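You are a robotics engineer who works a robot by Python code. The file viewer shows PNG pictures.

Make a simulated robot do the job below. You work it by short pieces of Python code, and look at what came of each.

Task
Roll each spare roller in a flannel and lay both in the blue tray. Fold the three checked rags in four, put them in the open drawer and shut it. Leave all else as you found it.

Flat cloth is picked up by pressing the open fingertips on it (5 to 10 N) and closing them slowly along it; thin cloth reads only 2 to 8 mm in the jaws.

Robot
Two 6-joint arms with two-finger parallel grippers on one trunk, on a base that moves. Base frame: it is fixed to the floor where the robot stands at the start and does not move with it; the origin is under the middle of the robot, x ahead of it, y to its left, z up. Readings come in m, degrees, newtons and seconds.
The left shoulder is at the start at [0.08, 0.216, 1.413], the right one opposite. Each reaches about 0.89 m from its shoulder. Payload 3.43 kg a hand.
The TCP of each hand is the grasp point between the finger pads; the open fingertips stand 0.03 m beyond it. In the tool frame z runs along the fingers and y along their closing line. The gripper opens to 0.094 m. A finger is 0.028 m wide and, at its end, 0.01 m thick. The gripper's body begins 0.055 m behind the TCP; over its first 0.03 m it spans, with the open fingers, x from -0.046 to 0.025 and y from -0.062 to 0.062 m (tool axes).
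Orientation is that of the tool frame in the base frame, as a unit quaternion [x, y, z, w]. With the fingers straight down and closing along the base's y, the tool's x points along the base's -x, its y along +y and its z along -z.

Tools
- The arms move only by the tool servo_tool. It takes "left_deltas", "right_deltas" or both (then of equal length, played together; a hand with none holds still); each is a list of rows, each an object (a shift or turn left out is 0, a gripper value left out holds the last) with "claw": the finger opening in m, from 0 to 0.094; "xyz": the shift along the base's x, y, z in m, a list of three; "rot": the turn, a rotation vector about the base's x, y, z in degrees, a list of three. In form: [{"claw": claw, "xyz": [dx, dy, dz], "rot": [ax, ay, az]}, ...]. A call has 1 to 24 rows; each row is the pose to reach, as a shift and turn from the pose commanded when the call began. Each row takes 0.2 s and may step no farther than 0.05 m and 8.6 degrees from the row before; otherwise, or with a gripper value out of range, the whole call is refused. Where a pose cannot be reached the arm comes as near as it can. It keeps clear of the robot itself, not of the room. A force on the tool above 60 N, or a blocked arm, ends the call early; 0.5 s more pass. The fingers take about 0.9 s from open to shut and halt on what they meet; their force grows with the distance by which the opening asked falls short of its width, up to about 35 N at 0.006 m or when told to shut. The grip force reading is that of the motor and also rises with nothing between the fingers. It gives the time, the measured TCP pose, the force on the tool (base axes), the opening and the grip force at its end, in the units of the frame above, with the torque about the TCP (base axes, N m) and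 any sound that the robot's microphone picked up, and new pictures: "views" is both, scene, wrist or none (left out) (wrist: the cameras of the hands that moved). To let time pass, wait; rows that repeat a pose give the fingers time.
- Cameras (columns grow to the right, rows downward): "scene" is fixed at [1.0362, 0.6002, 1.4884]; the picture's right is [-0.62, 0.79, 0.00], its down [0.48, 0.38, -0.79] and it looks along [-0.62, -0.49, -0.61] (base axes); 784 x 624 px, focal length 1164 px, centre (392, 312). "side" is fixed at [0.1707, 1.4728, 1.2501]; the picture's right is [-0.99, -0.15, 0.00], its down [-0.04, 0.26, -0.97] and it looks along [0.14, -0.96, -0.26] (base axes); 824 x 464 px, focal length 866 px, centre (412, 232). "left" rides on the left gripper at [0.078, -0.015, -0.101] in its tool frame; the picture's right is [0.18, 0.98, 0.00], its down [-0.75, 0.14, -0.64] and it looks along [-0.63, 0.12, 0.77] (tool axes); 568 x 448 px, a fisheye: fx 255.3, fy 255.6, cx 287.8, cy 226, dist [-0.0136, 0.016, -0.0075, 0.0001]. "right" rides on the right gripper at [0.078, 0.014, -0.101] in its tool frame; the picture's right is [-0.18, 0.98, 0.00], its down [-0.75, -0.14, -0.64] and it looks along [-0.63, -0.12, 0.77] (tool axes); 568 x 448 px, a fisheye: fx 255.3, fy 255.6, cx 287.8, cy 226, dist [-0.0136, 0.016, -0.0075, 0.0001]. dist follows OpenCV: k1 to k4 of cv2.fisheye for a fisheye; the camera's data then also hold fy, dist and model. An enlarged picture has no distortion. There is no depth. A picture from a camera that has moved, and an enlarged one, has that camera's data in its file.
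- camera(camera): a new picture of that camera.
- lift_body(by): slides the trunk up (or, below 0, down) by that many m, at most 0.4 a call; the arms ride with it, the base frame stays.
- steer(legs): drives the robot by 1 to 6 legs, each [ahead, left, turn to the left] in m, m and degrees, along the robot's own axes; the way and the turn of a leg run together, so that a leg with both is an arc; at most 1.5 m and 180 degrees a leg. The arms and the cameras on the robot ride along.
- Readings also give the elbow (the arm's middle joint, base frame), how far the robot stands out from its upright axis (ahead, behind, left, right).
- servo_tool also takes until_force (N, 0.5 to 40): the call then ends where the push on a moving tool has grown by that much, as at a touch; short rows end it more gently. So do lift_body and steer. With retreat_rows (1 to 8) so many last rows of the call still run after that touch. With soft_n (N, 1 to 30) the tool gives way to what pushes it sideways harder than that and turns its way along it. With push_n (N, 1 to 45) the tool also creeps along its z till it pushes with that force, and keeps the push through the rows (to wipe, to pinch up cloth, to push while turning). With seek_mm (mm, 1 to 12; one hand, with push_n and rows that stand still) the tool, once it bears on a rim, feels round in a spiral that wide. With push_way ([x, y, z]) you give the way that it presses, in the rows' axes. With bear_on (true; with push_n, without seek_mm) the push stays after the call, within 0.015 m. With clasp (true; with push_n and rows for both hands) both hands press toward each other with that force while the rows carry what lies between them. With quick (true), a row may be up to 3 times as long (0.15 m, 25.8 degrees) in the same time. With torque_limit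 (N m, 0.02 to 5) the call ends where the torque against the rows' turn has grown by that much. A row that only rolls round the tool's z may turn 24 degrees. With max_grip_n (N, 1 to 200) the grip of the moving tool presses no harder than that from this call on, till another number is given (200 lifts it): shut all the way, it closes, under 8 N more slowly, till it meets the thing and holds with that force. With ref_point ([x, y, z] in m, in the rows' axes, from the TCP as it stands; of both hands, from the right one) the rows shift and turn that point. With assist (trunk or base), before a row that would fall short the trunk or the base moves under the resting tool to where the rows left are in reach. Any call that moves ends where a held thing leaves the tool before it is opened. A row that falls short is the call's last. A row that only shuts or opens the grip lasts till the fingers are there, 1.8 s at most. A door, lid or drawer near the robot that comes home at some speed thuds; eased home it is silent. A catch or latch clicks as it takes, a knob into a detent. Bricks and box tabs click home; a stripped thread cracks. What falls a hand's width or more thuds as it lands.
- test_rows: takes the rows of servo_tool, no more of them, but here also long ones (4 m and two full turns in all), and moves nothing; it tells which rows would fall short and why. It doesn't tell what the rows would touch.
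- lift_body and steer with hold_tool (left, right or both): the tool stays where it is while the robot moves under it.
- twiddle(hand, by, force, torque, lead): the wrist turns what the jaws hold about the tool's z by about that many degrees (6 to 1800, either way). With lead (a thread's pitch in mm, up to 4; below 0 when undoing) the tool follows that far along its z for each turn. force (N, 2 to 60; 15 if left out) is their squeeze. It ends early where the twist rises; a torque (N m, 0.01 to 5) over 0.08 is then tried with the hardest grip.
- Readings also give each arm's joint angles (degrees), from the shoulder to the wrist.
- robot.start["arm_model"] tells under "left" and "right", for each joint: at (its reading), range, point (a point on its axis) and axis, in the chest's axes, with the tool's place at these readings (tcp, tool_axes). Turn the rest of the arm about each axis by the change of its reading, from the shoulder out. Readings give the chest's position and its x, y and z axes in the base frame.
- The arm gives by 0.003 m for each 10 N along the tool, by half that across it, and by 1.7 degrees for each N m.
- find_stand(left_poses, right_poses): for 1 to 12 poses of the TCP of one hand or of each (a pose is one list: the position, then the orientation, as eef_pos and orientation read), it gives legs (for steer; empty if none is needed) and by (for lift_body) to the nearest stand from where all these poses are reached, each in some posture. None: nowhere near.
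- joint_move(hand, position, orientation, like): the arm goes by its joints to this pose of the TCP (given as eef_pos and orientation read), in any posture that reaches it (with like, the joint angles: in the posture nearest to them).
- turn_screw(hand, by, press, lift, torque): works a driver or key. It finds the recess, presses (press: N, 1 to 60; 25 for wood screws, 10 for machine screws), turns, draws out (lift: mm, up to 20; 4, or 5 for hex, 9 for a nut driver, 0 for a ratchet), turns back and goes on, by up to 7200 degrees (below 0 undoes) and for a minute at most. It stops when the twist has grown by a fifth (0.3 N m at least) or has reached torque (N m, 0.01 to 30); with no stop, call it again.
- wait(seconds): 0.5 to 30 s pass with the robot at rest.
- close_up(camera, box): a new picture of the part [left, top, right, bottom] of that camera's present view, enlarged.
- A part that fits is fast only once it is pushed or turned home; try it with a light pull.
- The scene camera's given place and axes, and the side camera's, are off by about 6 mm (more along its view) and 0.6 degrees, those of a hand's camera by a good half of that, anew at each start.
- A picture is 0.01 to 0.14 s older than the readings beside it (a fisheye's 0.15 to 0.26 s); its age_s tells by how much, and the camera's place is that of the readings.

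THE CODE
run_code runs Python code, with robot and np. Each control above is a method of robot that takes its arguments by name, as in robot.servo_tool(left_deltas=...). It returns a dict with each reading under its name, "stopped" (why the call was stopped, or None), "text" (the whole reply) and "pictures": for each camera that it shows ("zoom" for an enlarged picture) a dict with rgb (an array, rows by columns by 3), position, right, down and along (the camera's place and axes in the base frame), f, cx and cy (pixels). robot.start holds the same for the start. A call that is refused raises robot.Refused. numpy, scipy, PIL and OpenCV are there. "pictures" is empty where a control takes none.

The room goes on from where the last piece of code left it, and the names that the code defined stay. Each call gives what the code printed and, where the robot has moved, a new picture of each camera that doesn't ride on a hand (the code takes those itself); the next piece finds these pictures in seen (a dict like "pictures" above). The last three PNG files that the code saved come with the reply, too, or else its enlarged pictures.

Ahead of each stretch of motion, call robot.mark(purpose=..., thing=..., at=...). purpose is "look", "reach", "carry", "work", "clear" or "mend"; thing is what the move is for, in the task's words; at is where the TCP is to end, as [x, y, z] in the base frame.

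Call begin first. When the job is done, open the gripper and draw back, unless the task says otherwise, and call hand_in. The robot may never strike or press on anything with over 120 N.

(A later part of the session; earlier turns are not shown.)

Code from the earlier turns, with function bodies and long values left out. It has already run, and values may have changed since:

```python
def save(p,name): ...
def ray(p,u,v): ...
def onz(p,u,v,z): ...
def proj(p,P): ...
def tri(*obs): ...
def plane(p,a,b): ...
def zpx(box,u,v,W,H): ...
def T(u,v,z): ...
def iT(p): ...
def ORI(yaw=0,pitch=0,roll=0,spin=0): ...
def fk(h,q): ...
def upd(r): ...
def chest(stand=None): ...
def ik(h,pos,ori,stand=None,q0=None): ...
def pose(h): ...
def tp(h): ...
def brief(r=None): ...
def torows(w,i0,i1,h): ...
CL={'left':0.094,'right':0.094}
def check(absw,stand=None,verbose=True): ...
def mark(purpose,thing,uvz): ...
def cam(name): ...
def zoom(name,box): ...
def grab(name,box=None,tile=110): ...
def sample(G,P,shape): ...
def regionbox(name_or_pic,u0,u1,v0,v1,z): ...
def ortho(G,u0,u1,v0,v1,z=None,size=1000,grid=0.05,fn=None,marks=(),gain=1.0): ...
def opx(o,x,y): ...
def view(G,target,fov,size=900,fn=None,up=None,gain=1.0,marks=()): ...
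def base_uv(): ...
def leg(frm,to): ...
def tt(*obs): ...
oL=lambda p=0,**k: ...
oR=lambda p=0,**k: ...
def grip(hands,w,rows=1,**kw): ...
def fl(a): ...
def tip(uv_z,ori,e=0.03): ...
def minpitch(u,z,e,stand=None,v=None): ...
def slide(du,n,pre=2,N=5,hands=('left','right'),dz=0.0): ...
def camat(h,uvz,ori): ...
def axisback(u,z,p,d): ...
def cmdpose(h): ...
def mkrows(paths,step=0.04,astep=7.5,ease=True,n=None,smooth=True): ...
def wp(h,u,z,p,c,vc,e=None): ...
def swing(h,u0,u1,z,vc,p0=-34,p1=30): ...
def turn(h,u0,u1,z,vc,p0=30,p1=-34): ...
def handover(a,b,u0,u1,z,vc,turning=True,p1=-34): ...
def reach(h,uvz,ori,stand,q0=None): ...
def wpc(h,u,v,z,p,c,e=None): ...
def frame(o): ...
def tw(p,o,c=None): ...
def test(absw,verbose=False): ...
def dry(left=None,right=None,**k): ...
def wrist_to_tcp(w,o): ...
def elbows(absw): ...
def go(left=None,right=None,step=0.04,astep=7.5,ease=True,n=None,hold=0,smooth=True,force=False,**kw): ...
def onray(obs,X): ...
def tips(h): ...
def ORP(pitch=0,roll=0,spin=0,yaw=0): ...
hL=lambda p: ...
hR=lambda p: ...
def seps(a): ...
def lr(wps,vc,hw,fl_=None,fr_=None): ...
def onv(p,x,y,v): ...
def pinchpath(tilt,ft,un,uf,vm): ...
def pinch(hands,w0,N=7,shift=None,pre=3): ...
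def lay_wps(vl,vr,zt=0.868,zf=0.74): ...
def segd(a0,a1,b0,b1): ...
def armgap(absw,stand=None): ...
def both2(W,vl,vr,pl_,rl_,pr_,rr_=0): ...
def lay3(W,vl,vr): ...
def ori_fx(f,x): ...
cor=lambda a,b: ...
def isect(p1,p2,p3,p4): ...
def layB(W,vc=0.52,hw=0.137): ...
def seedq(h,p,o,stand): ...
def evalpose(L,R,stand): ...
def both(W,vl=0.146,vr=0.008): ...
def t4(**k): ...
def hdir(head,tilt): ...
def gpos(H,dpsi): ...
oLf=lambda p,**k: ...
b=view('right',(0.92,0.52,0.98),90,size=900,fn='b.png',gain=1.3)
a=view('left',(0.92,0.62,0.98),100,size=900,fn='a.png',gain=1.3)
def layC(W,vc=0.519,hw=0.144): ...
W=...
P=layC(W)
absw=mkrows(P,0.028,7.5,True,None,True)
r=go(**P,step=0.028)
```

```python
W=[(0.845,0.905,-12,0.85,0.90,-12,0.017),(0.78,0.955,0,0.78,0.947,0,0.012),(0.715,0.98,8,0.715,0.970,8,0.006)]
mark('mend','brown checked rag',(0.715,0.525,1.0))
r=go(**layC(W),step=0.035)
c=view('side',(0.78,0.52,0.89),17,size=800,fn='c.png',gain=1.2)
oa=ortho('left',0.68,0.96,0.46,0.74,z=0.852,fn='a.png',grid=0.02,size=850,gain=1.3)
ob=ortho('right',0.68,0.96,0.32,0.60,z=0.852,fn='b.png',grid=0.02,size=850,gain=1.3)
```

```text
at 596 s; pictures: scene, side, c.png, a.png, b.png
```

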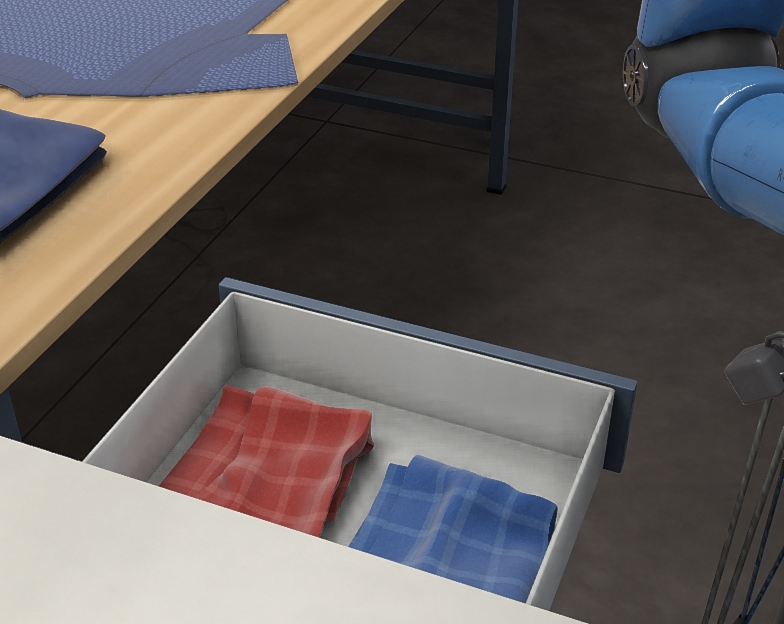

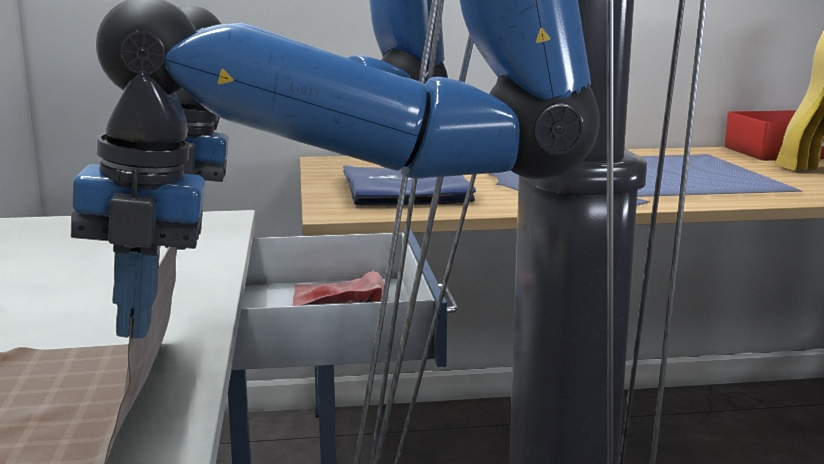

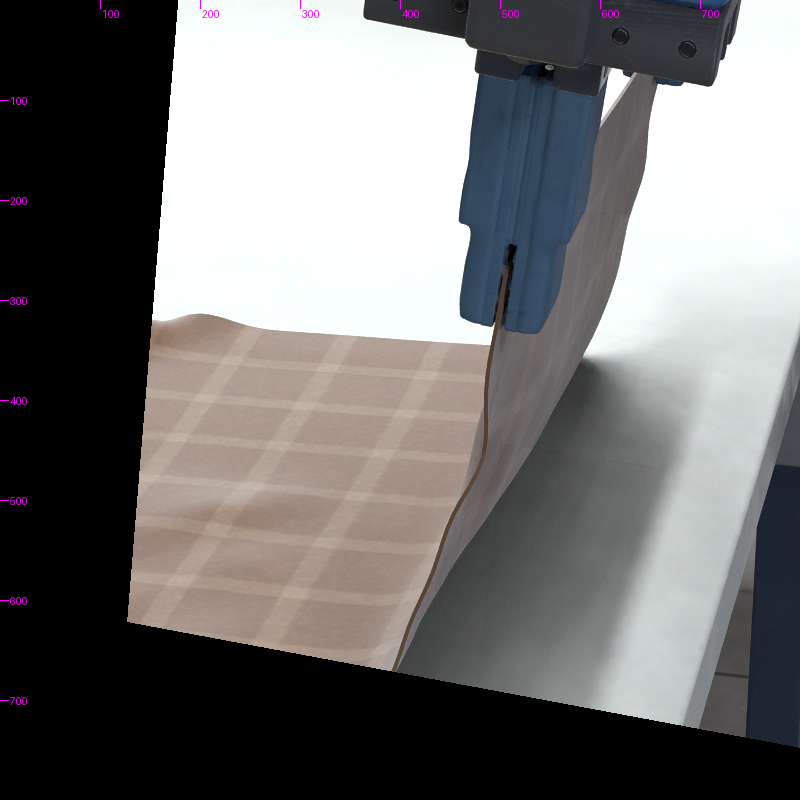

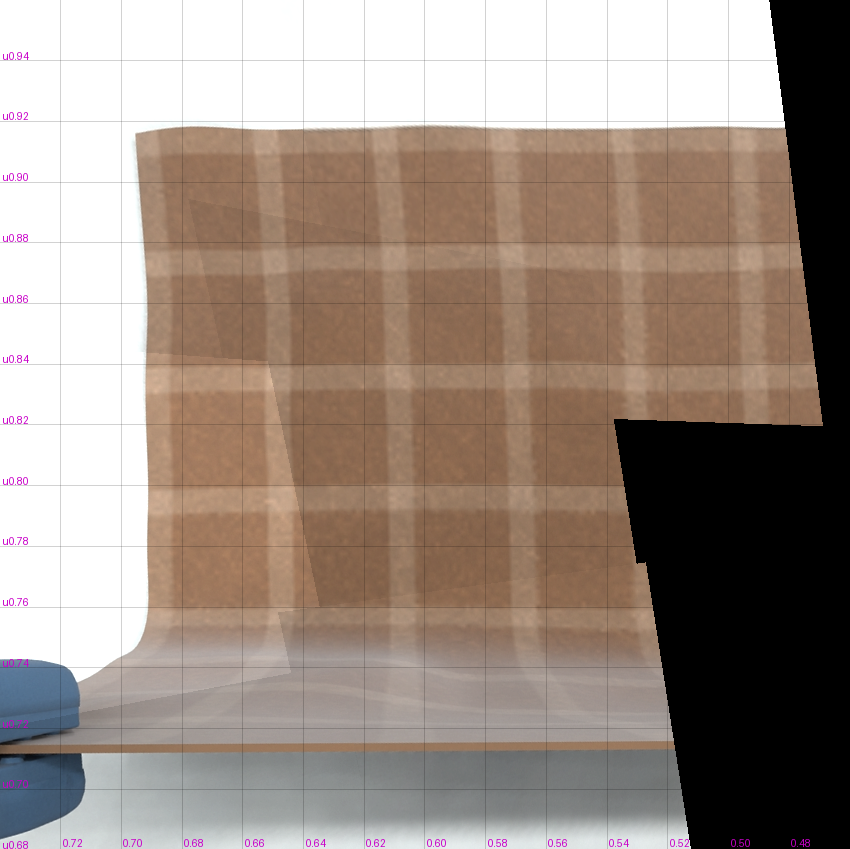

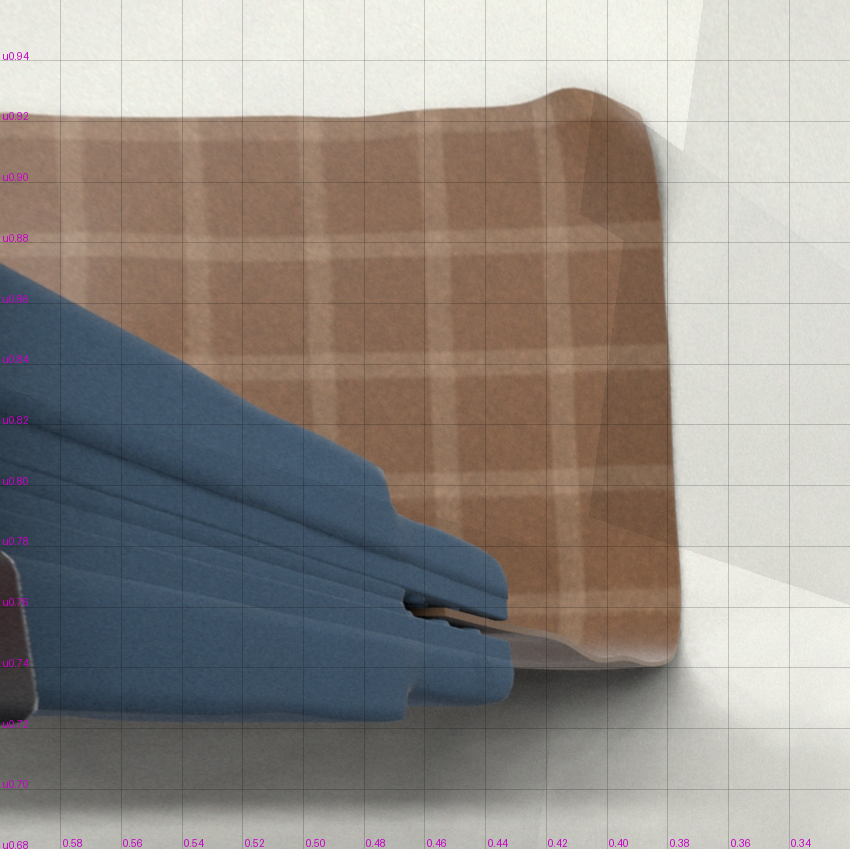

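```python
W=[(0.76,0.968,4,0.755,0.958,4,0.011),(0.803,0.940,-4,0.794,0.933,-4,0.015),(0.845,0.900,-14,0.836,0.894,-13,0.018),(0.872,0.865,-22,0.866,0.864,-21,0.0195)]
mark('work','brown checked rag',(0.88,0.54,0.892))
r=go(**layC(W),step=0.026)
brief(r)
c=view('side',(0.80,0.52,0.87),15,size=900,fn='c.png',gain=1.2)
oa=ortho('left',0.70,0.96,0.48,0.74,z=0.856,fn='a.png',grid=0.02,size=850,gain=1.3)
ob=ortho('right',0.70,0.96,0.32,0.58,z=0.856,fn='b.png',grid=0.02,size=850,gain=1.3)
```

```text
left uvz [0.883  0.6834 0.8932] z [-0.37 -0.03 -0.93] y [-0.93  0.01  0.37] open 0.002 grip 35.0 F [-0.2 -2.9  0.3] q [3.1, 26.1, 0.0, 51.0, 0.8, -98.9, 87.0]
right uvz [0.8775 0.3932 0.8923] z [-0.35  0.03 -0.94] y [-0.94 -0.01  0.35] open 0.002 grip 34.6 F [-0.3  1.2 -1.2] q [-17.7, 30.0, 0.0, 44.5, 7.6, -93.6, -73.7]
chest [0.3843 0.4525 1.5002] head 15.6 t 598.9
  > left joints allow a turn about the tool's z of: [260.0, -80.0]
  > right joints allow a turn about the tool's z of: [240.0, -90.0]
at 599 s; pictures: scene, side, c.png, a.png, b.png
```

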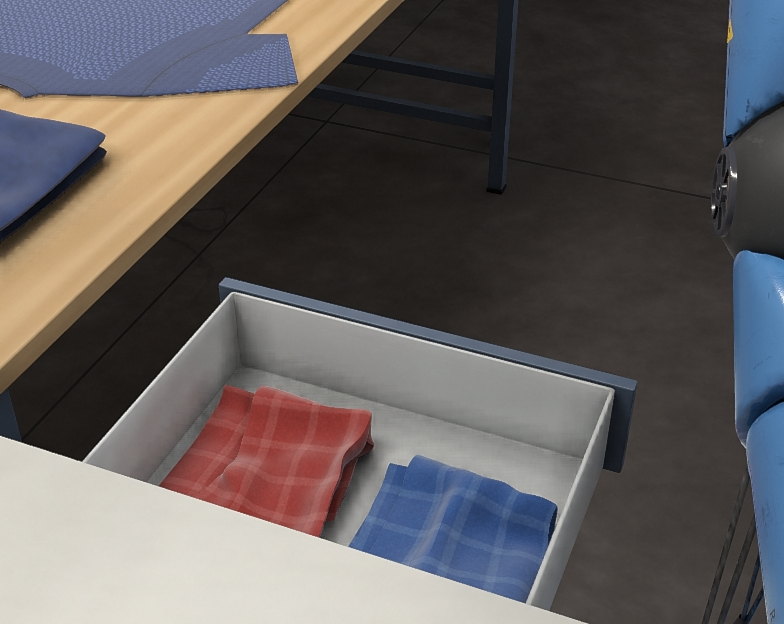

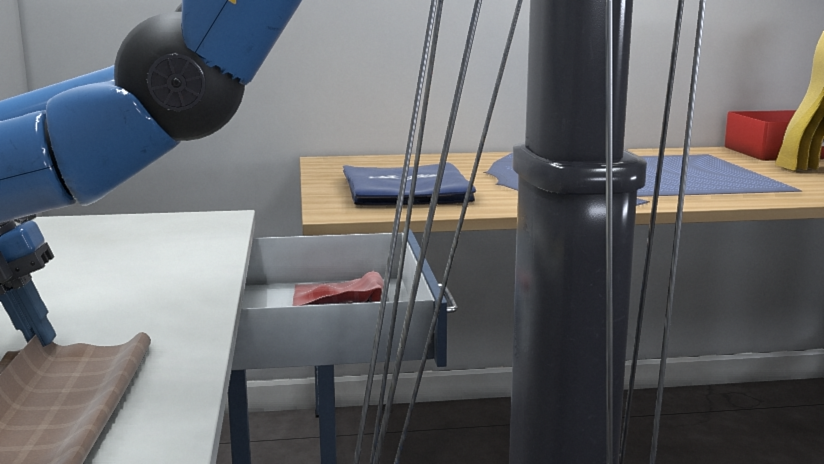

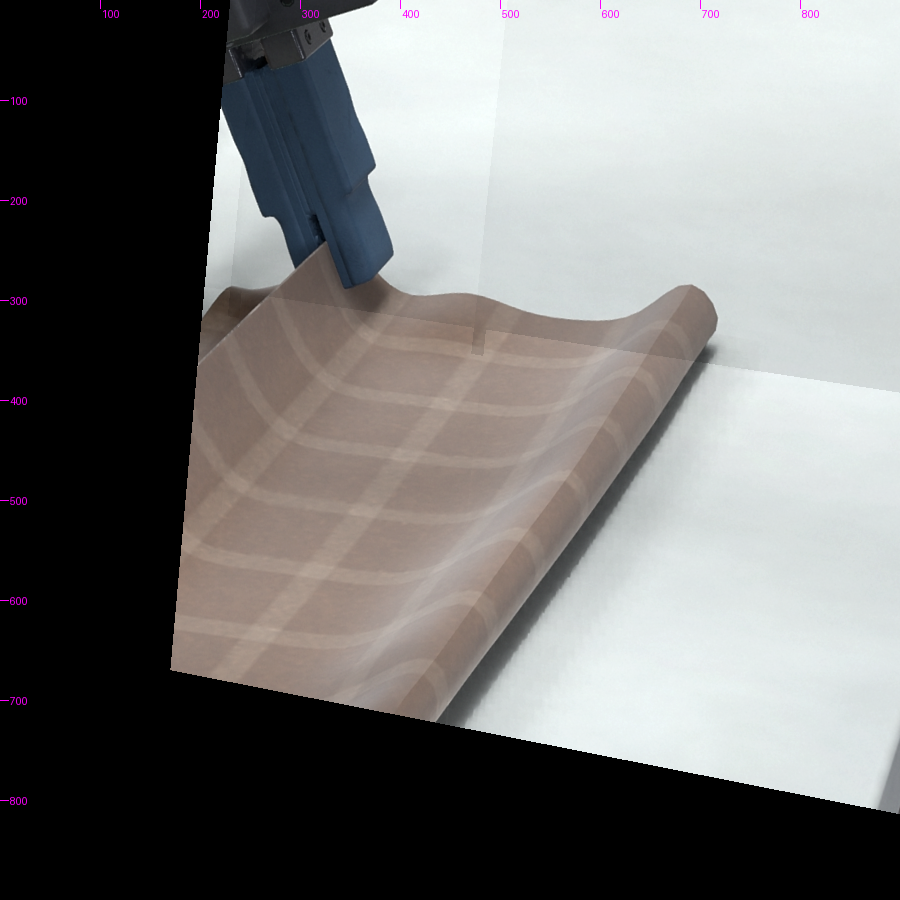

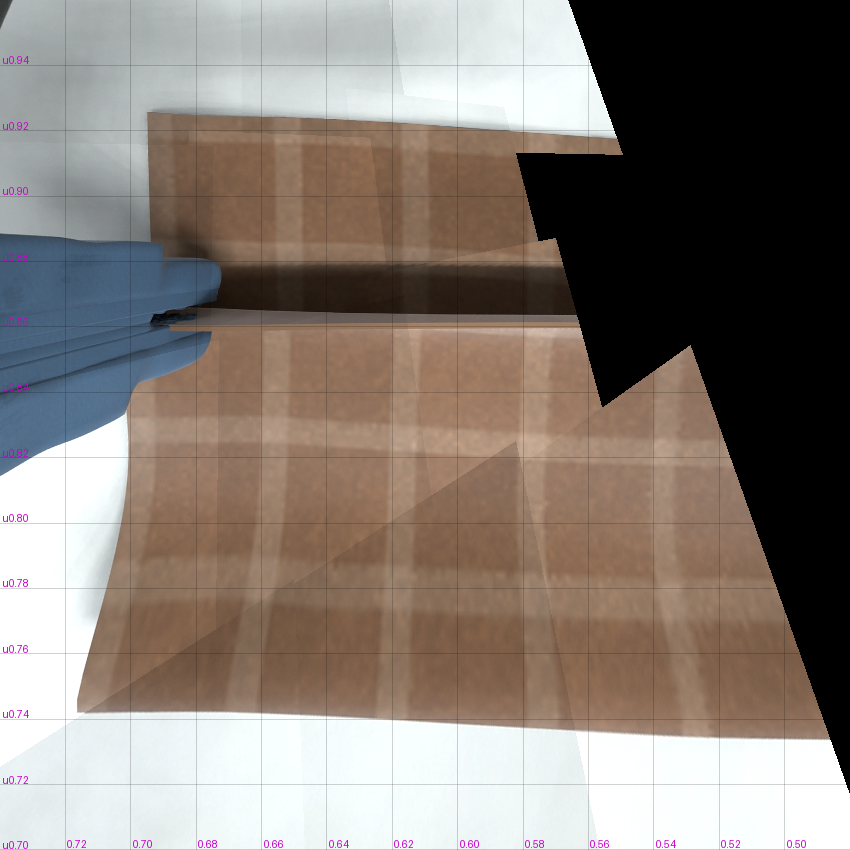

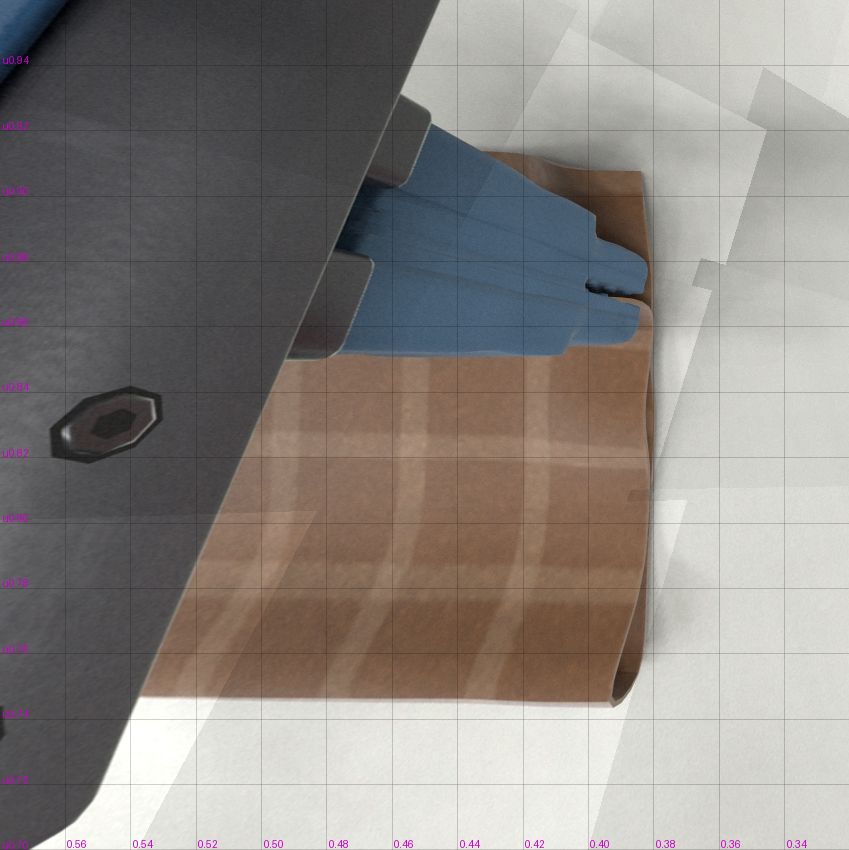

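```python
mark('clear','brown checked rag',(0.89,0.54,0.95))
r=grip(['left','right'],0.02)
vl,vr=0.683,0.394
WL=[tw((0.893,vl,0.878),ORI(pitch=-15,spin=90),0.02),tw((0.895,vl-0.005,0.915),ORI(pitch=-5,spin=80),0.02)]
WR=[tw((0.888,vr,0.878),ORI(pitch=-14,spin=90),0.02),tw((0.895,vr+0.005,0.915),ORI(pitch=-5,spin=100),0.02)]
r=go(left=WL,right=WR,n=4)
oa=ortho('left',0.70,0.96,0.44,0.74,z=0.854,fn='a.png',grid=0.02,size=900,gain=1.3)
ob=ortho('right',0.70,0.96,0.34,0.64,z=0.854,fn='b.png',grid=0.02,size=900,gain=1.3)
c=view('side',(0.80,0.52,0.87),15,size=900,fn='c.png',gain=1.2)
```

```text
at 602 s; pictures: scene, side, a.png, b.png, c.png
```

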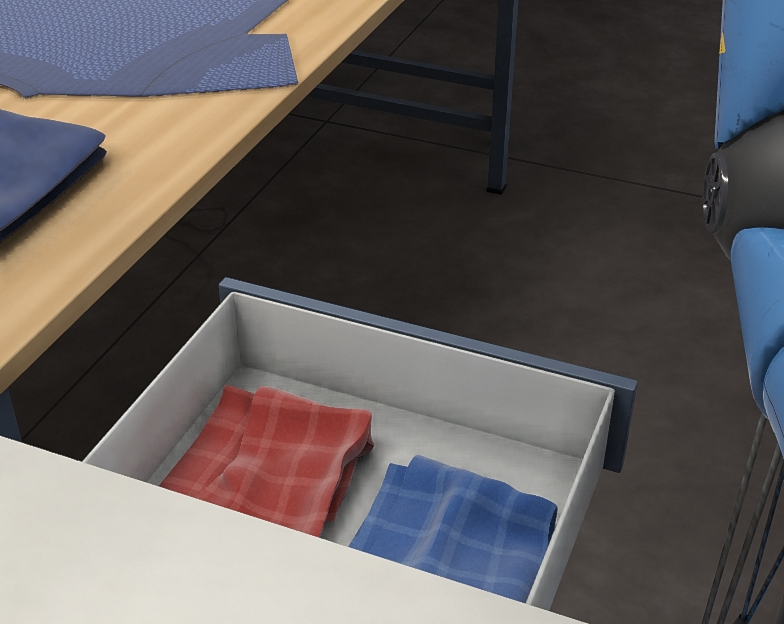

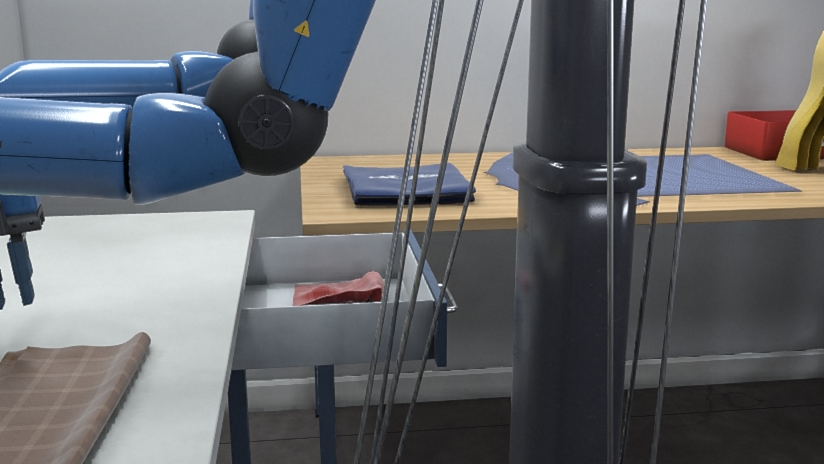

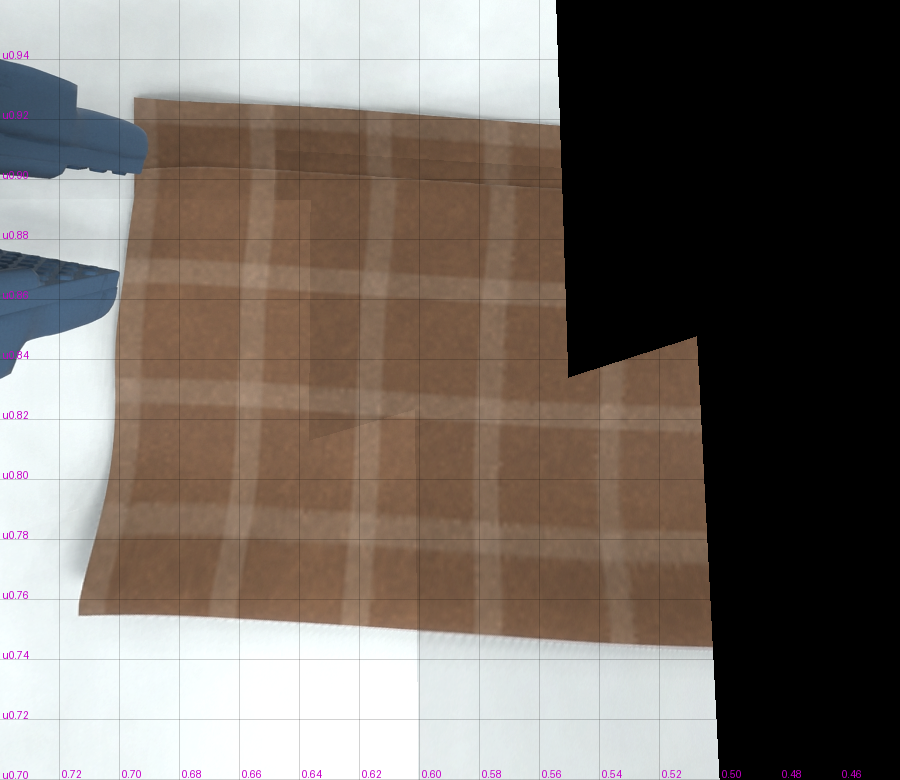

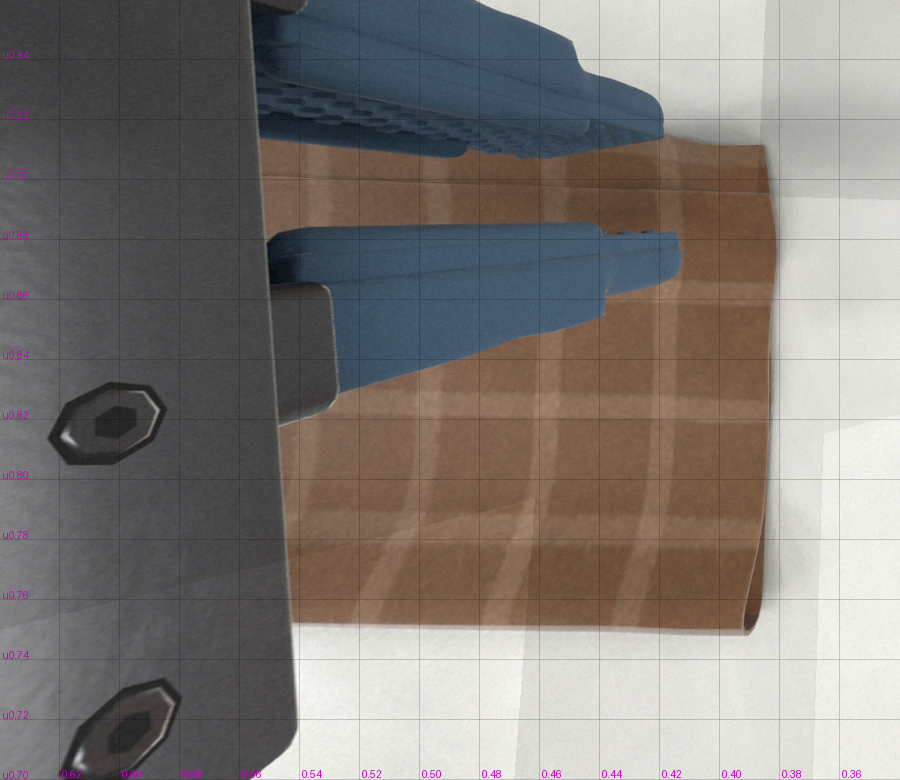

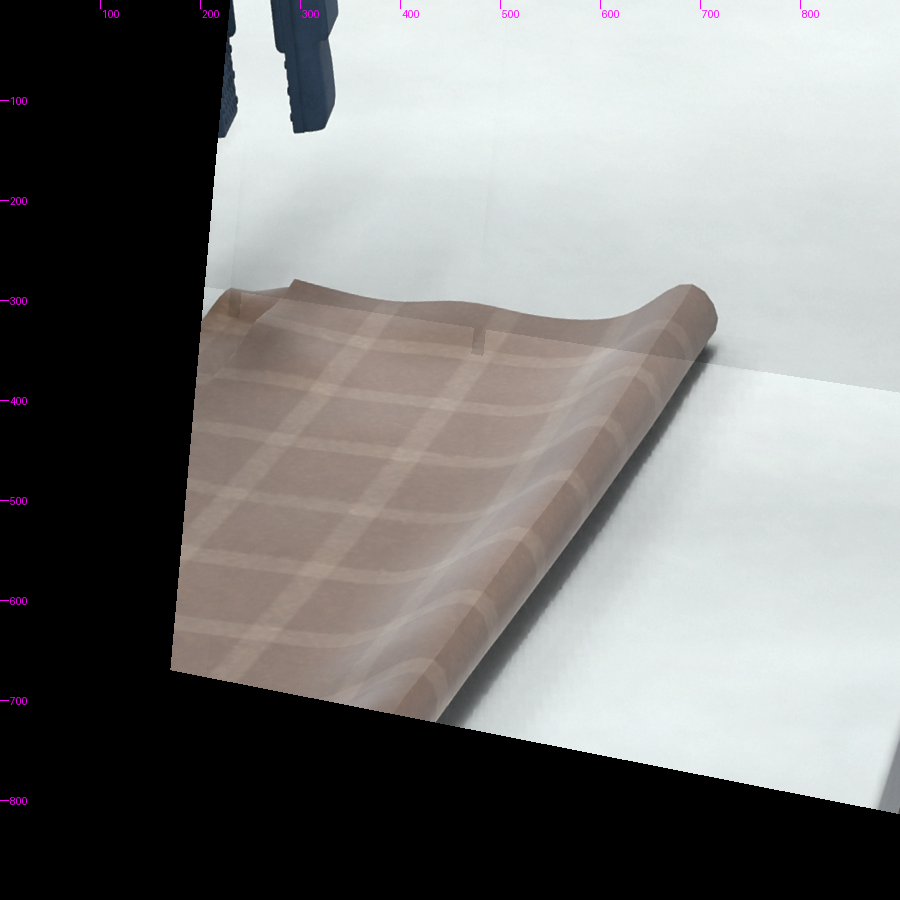

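```python
pn=(0.759,0.558);pf=(0.913,0.549)
WL=[tw((0.83,0.63,0.925),ORP(0,0,42),0.07),tw((pn[0],pn[1],0.895),ORP(1,0,0),0.07)]
WR=[tw((0.905,0.47,0.915),ORP(-1,0,142),0.09),tw((pf[0],pf[1],0.88),ORP(0,0,180),0.09)]
absw=mkrows({'left':WL,'right':WR},0.04,7.8,True,None,True);print(test(absw)['text']);print(armgap(absw));check(absw)
for z,pl_,pr_ in ((0.851,1,0),(0.92,5,1),(1.015,10,3)):
    print(evalpose(tw((pn[0],pn[1],z),ORP(pl_,0,0),0),tw((pf[0],pf[1],z),ORP(pr_,0,180),0),None))
```

```text
every row is in reach
[0.279, 0.269, 0.249, 0.23, 0.21, 0.194, 0.177, 0.162, 0.149, 0.132, 0.119, 0.107, 0.104]
left rows 12 maxerr 0.0 bad [] qmin [ -20.3   -7.5    0.    79.6   -0.4 -101.3   20.7] qmax [  1.9  15.2   0.  103.3  -0.  -94.6  78.5] maxdq 5.9
right rows 12 maxerr 0.0 bad [] qmin [ -35.2   20.8    0.    35.4   -0.   -96.9 -145.3] qmax [-20.3  38.4   0.   71.3   1.6 -73.8 -80.1] maxdq 7.7
(0.122, {'left': (0.0, 0.23, [-20, -7, 94, 0, -87, 21]), 'right': (2.5, 0.321, [-35, 47, 12, 0, -59, -145])})
(0.109, {'left': (0.0, 0.232, [-21, -10, 110, -2, -95, 22]), 'right': (0.0, 0.281, [-36, 34, 51, -1, -84, -145])})
(0.111, {'left': (0.0, 0.232, [-23, -10, 126, -4, -108, 22]), 'right': (0.0, 0.273, [-36, 32, 72, -2, -101, -145])})
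at 602 s; pictures: scene, side
```

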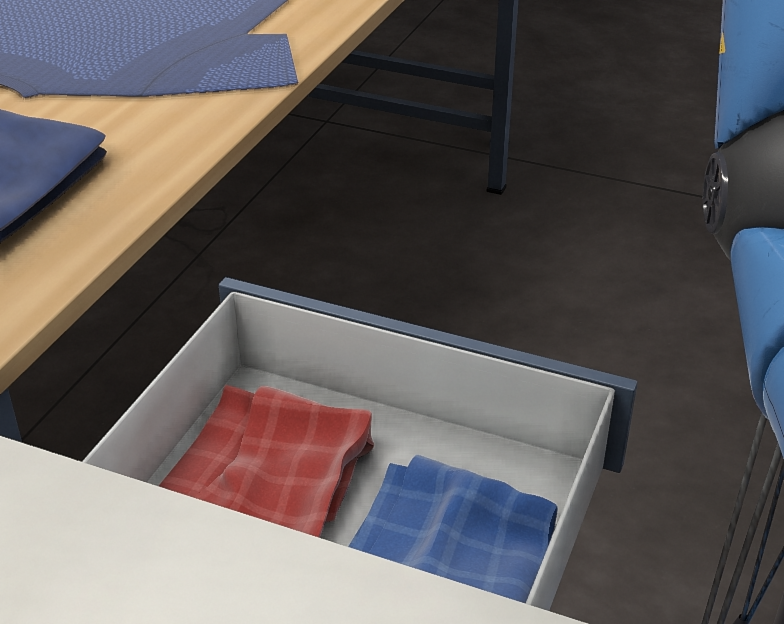

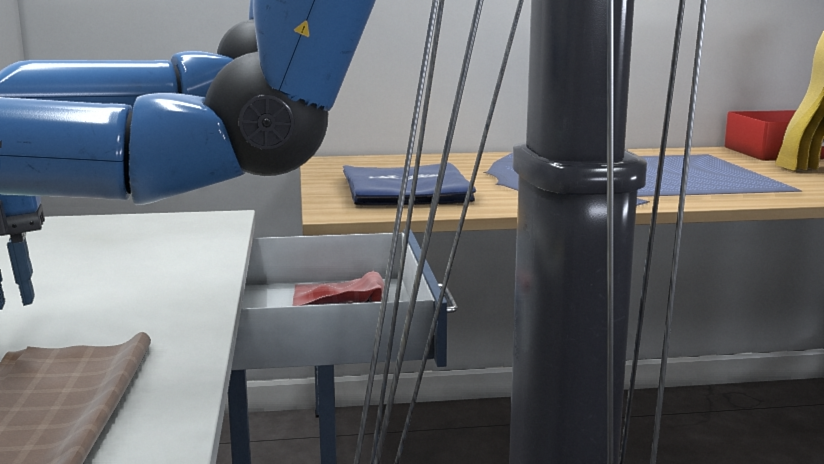

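```python
WL=[tw((0.83,0.63,0.925),ORP(0,0,42),0.07),tw((pn[0],pn[1],0.91),ORP(1,0,0),0.07)]
WR=[tw((0.905,0.47,0.915),ORP(-1,0,142),0.09),tw((pf[0],pf[1],0.895),ORP(0,0,180),0.09)]
mark('reach','brown checked rag',(0.835,0.553,0.91))
r=go(left=WL,right=WR,step=0.04,astep=7.8)
r=upd(robot.lift_body(by=-0.022));brief(r)
oa=ortho('left',0.70,0.86,0.46,0.66,z=0.862,fn='a.png',grid=0.02,size=800,gain=1.4,marks=[pn])
ob=ortho('right',0.82,0.96,0.45,0.65,z=0.853,fn='b.png',grid=0.02,size=900,gain=1.5,marks=[pf])
```

```text
left uvz [0.7581 0.5577 0.9183] z [ 0.02  0.   -1.  ] y [-0.  1.  0.] open 0.0702 grip 0.1 F [-2.2 -0.9  1.8] q [-20.4, -7.5, 0.0, 105.8, -0.4, -97.4, 21.0]
right uvz [0.9134 0.5489 0.9035] z [-0. -0. -1.] y [-0. -1.  0.] open 0.0896 grip 0.1 F [ 1.1  1.8 -0.4] q [-35.2, 36.9, 0.0, 41.2, 0.0, -78.4, -145.1]
chest [0.3839 0.4527 1.478 ] head 15.6 t 605.7
at 606 s; pictures: scene, side, a.png, b.png
```

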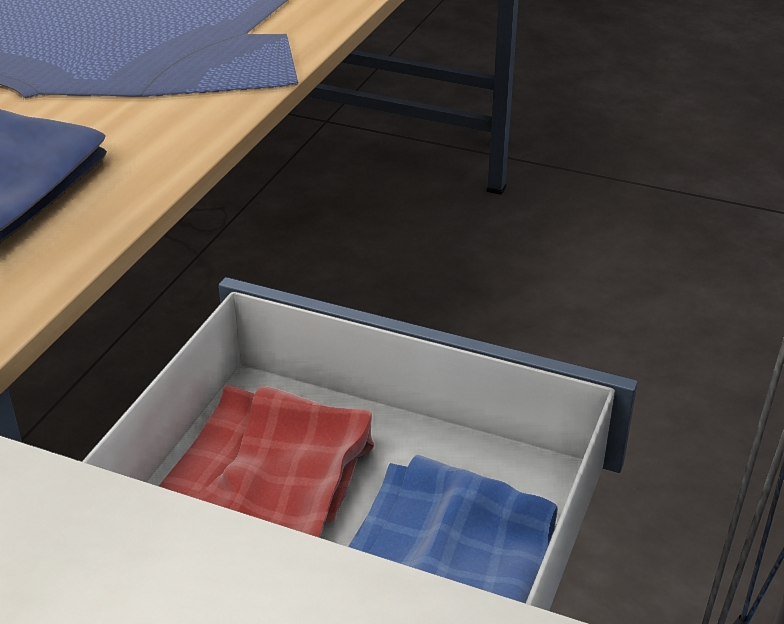

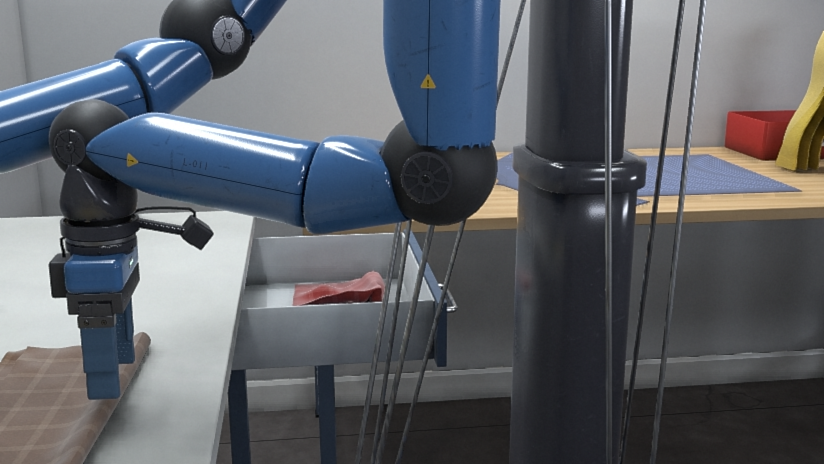

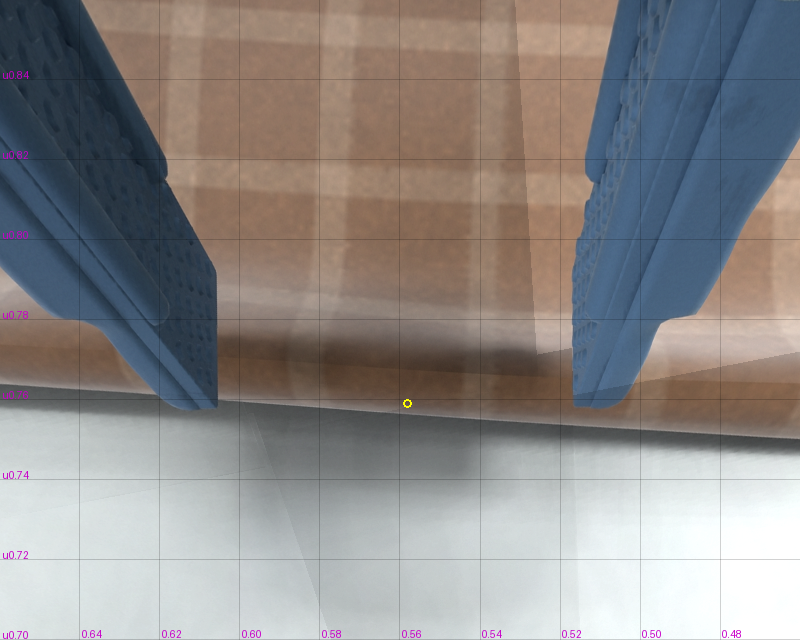

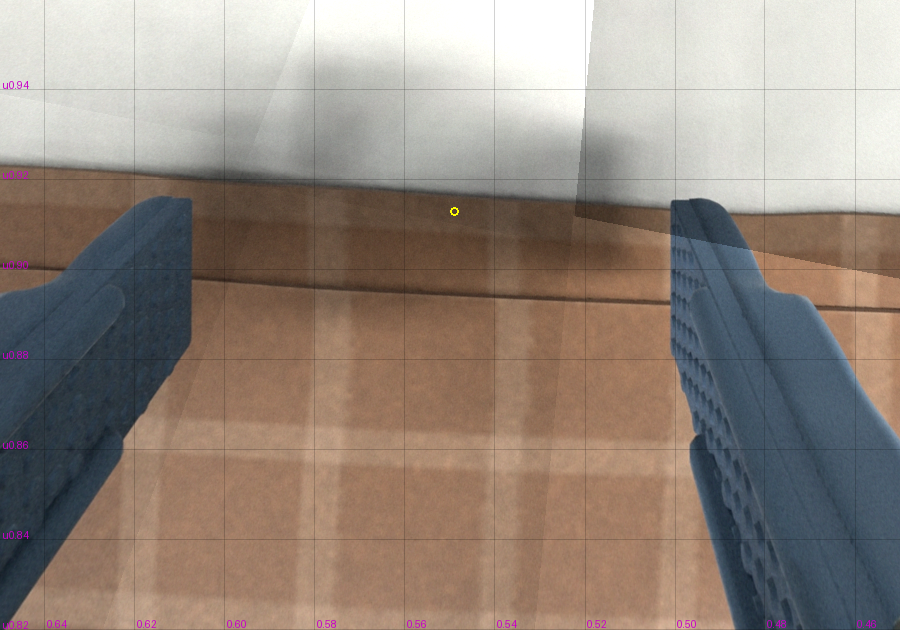

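```python
pn=(0.761,0.561);pf=(0.9105,0.547)
oN=ORP(1,0,-3);oFar=ORP(0,0,177)
mark('reach','brown checked rag',(0.835,0.553,0.882))
r=go(left=[tw((pn[0],pn[1],0.875),oN,0.07),tw((pn[0],pn[1],0.856),oN,0.07)],right=[tw((pf[0],pf[1],0.866),oFar,0.09),tw((pf[0],pf[1],0.855),oFar,0.09)],n=3)
pre=[{'xyz':[0,0,-0.002]},{'xyz':[0,0,-0.004]},{'xyz':[0,0,-0.004]}]
L=pre+[{'claw':w,'xyz':[0,0,-0.004]} for w in (0.062,0.054,0.046,0.038,0.032)]
R=pre+[{'claw':w,'xyz':[0,0,-0.004]} for w in (0.09,0.082,0.074,0.066,0.058)]
r=upd(robot.servo_tool(left_deltas=L,right_deltas=R,push_n=8));CL['left']=0.032;CL['right']=0.058
brief(r)
a=view('left',(pn[0],pn[1],0.86),55,size=800,fn='a.png',gain=1.5)
b=view('right',(pf[0],pf[1],0.86),55,size=800,fn='b.png',gain=1.5)
```

```text
left uvz [0.7604 0.5609 0.8818] z [ 0.03 -0.01 -1.  ] y [ 0.06  1.   -0.  ] open 0.0316 grip 1.8 F [-0.6 -1.4  7.6] q [-19.5, -7.4, 0.0, 99.1, -0.3, -90.0, 16.8]
right uvz [0.9108 0.5481 0.8815] z [ 0.  0. -1.] y [-0.05 -1.   -0.  ] open 0.0589 grip 0.0 F [-0.1  2.   9.1] q [-35.2, 39.1, 0.0, 32.7, 0.1, -71.7, -142.5]
chest [0.3817 0.4522 1.478 ] head 15.6 t 611.0
  > left joints allow a turn about the tool's z of: [180.0, -150.0]
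  > right joints allow a turn about the tool's z of: [310.0, -30.0]
at 611 s; pictures: scene, side, a.png, b.png
```

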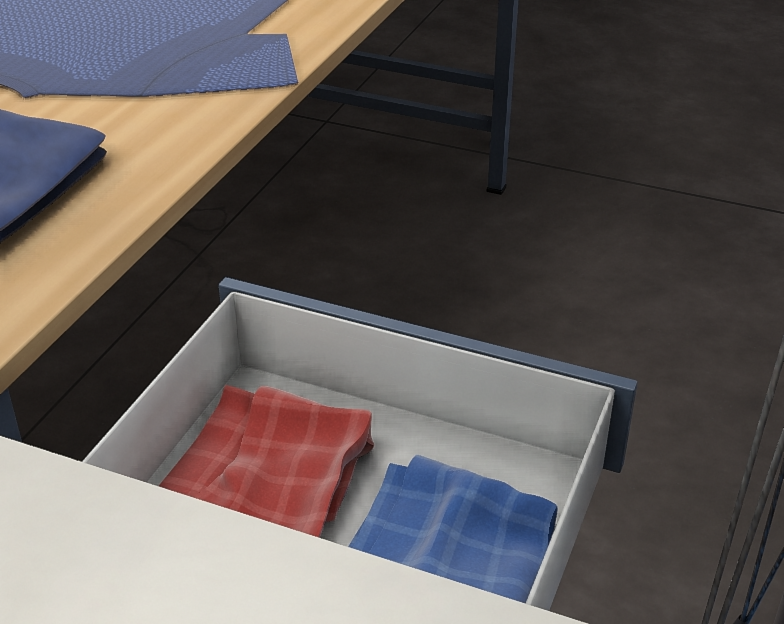

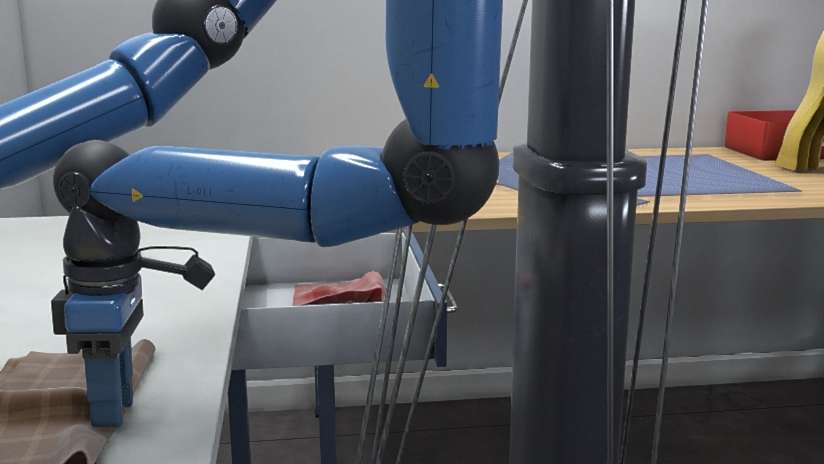

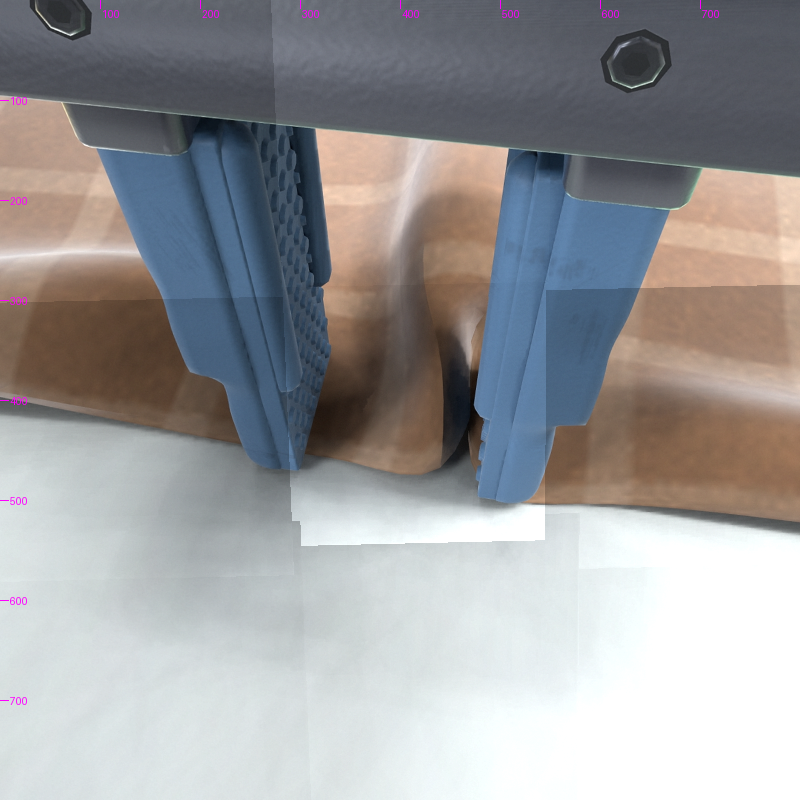

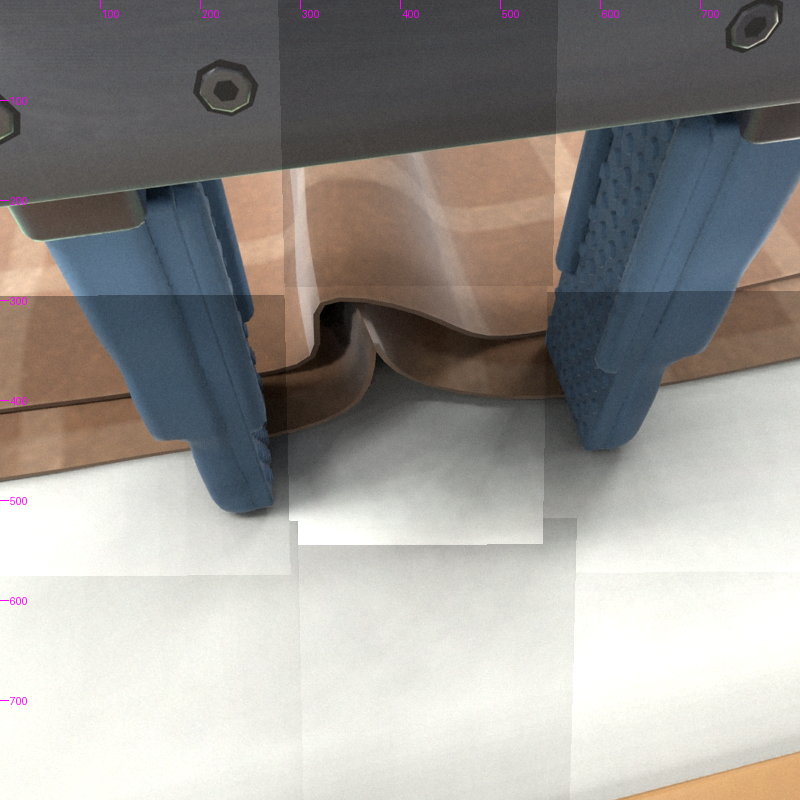

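```python
for z in (0.86,0.865,0.87): print(z,'far crest',iT(onz(b,378,358,z)).round(4),'top hem',iT(onz(b,345,300,z+0.004)).round(4),'near',iT(onz(a,445,440,z)).round(4),iT(onz(a,470,440,z)).round(4))
print(iT(onz(b,272,436,0.852)),iT(onz(b,560,398,0.852)),iT(onz(b,270,505,0.851)),iT(onz(b,588,447,0.851)))
b2=view('right',(0.903,0.54,0.865),20,size=800,fn='b.png',gain=1.6)
a2=view('left',(0.76,0.555,0.865),24,size=800,fn='a.png',gain=1.6)
```

```text
0.86 far crest [0.8998 0.5451 0.86  ] top hem [0.887  0.5413 0.864 ] near [0.753  0.5518 0.86  ] [0.7536 0.5472 0.86  ]
0.865 far crest [0.9034 0.5444 0.865 ] top hem [0.8913 0.5407 0.869 ] near [0.75   0.5518 0.865 ] [0.7504 0.5474 0.865 ]
0.87 far crest [0.907  0.5437 0.87  ] top hem [0.8955 0.5402 0.874 ] near [0.7469 0.5518 0.87  ] [0.7473 0.5476 0.87  ]
[0.9078 0.5216 0.852 ] [0.9127 0.58   0.852 ] [0.922 0.519 0.851] [0.9243 0.5818 0.851 ]
at 611 s; pictures: b.png, a.png
```

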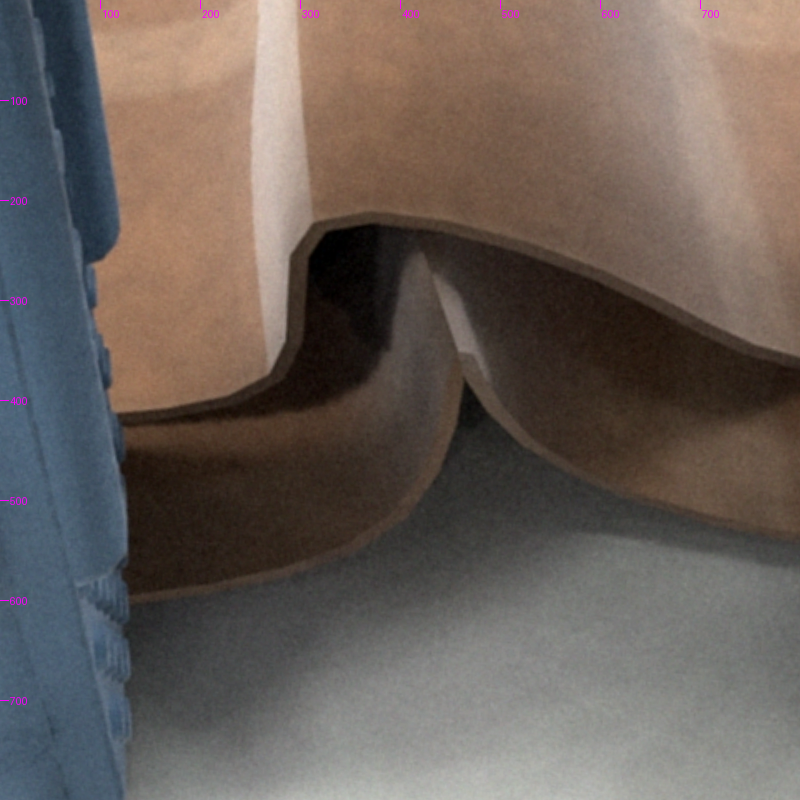

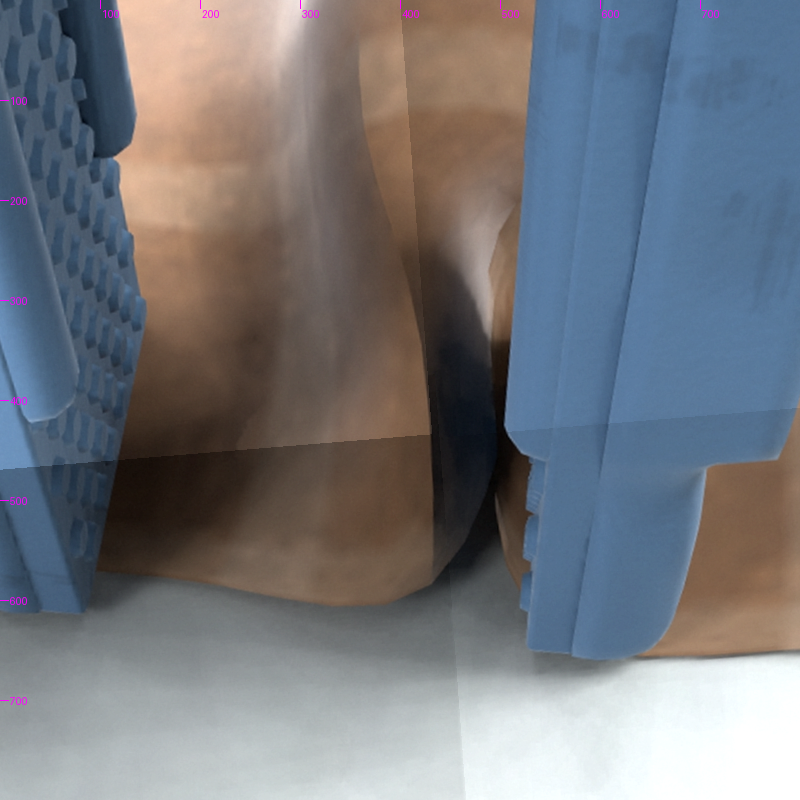

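```python
L=[{'claw':float(w)} for w in (0.032,0.027,0.022,0.017,0.013,0,0)]
R=[{'claw':float(w),'xyz':fl(T(du,dv,0))} for w,du,dv in zip((0.049,0.04,0.031,0.022,0.013,0,0),(0,-0.001,-0.002,-0.002,-0.002,-0.002,-0.002),(-0.002,-0.004,-0.005,-0.005,-0.005,-0.005,-0.005))]
r=upd(robot.servo_tool(left_deltas=L,right_deltas=R,push_n=5));CL['left']=CL['right']=0.0
brief(r)
a=view('left',(pn[0],pn[1],0.86),55,size=800,fn='a.png',gain=1.5)
b=view('right',(pf[0],pf[1],0.86),55,size=800,fn='b.png',gain=1.5)
```

```text
left uvz [0.7603 0.5609 0.882 ] z [ 0.02 -0.01 -1.  ] y [ 0.06  1.   -0.  ] open 0.0032 grip 34.8 F [-0.4 -1.9  5.5] q [-19.4, -7.2, 0.0, 99.0, -0.1, -90.5, 16.7]
right uvz [0.9085 0.5426 0.8815] z [-0.    0.01 -1.  ] y [-0.05 -1.   -0.01] open 0.0017 grip 35.0 F [2.  1.8 5.5] q [-34.7, 36.9, 0.0, 36.7, 0.5, -73.5, -143.3]
chest [0.3823 0.4523 1.478 ] head 15.6 t 613.8
  > left joints allow a turn about the tool's z of: [180.0, -150.0]
  > right joints allow a turn about the tool's z of: [310.0, -30.0]
at 614 s; pictures: scene, side, a.png, b.png
```

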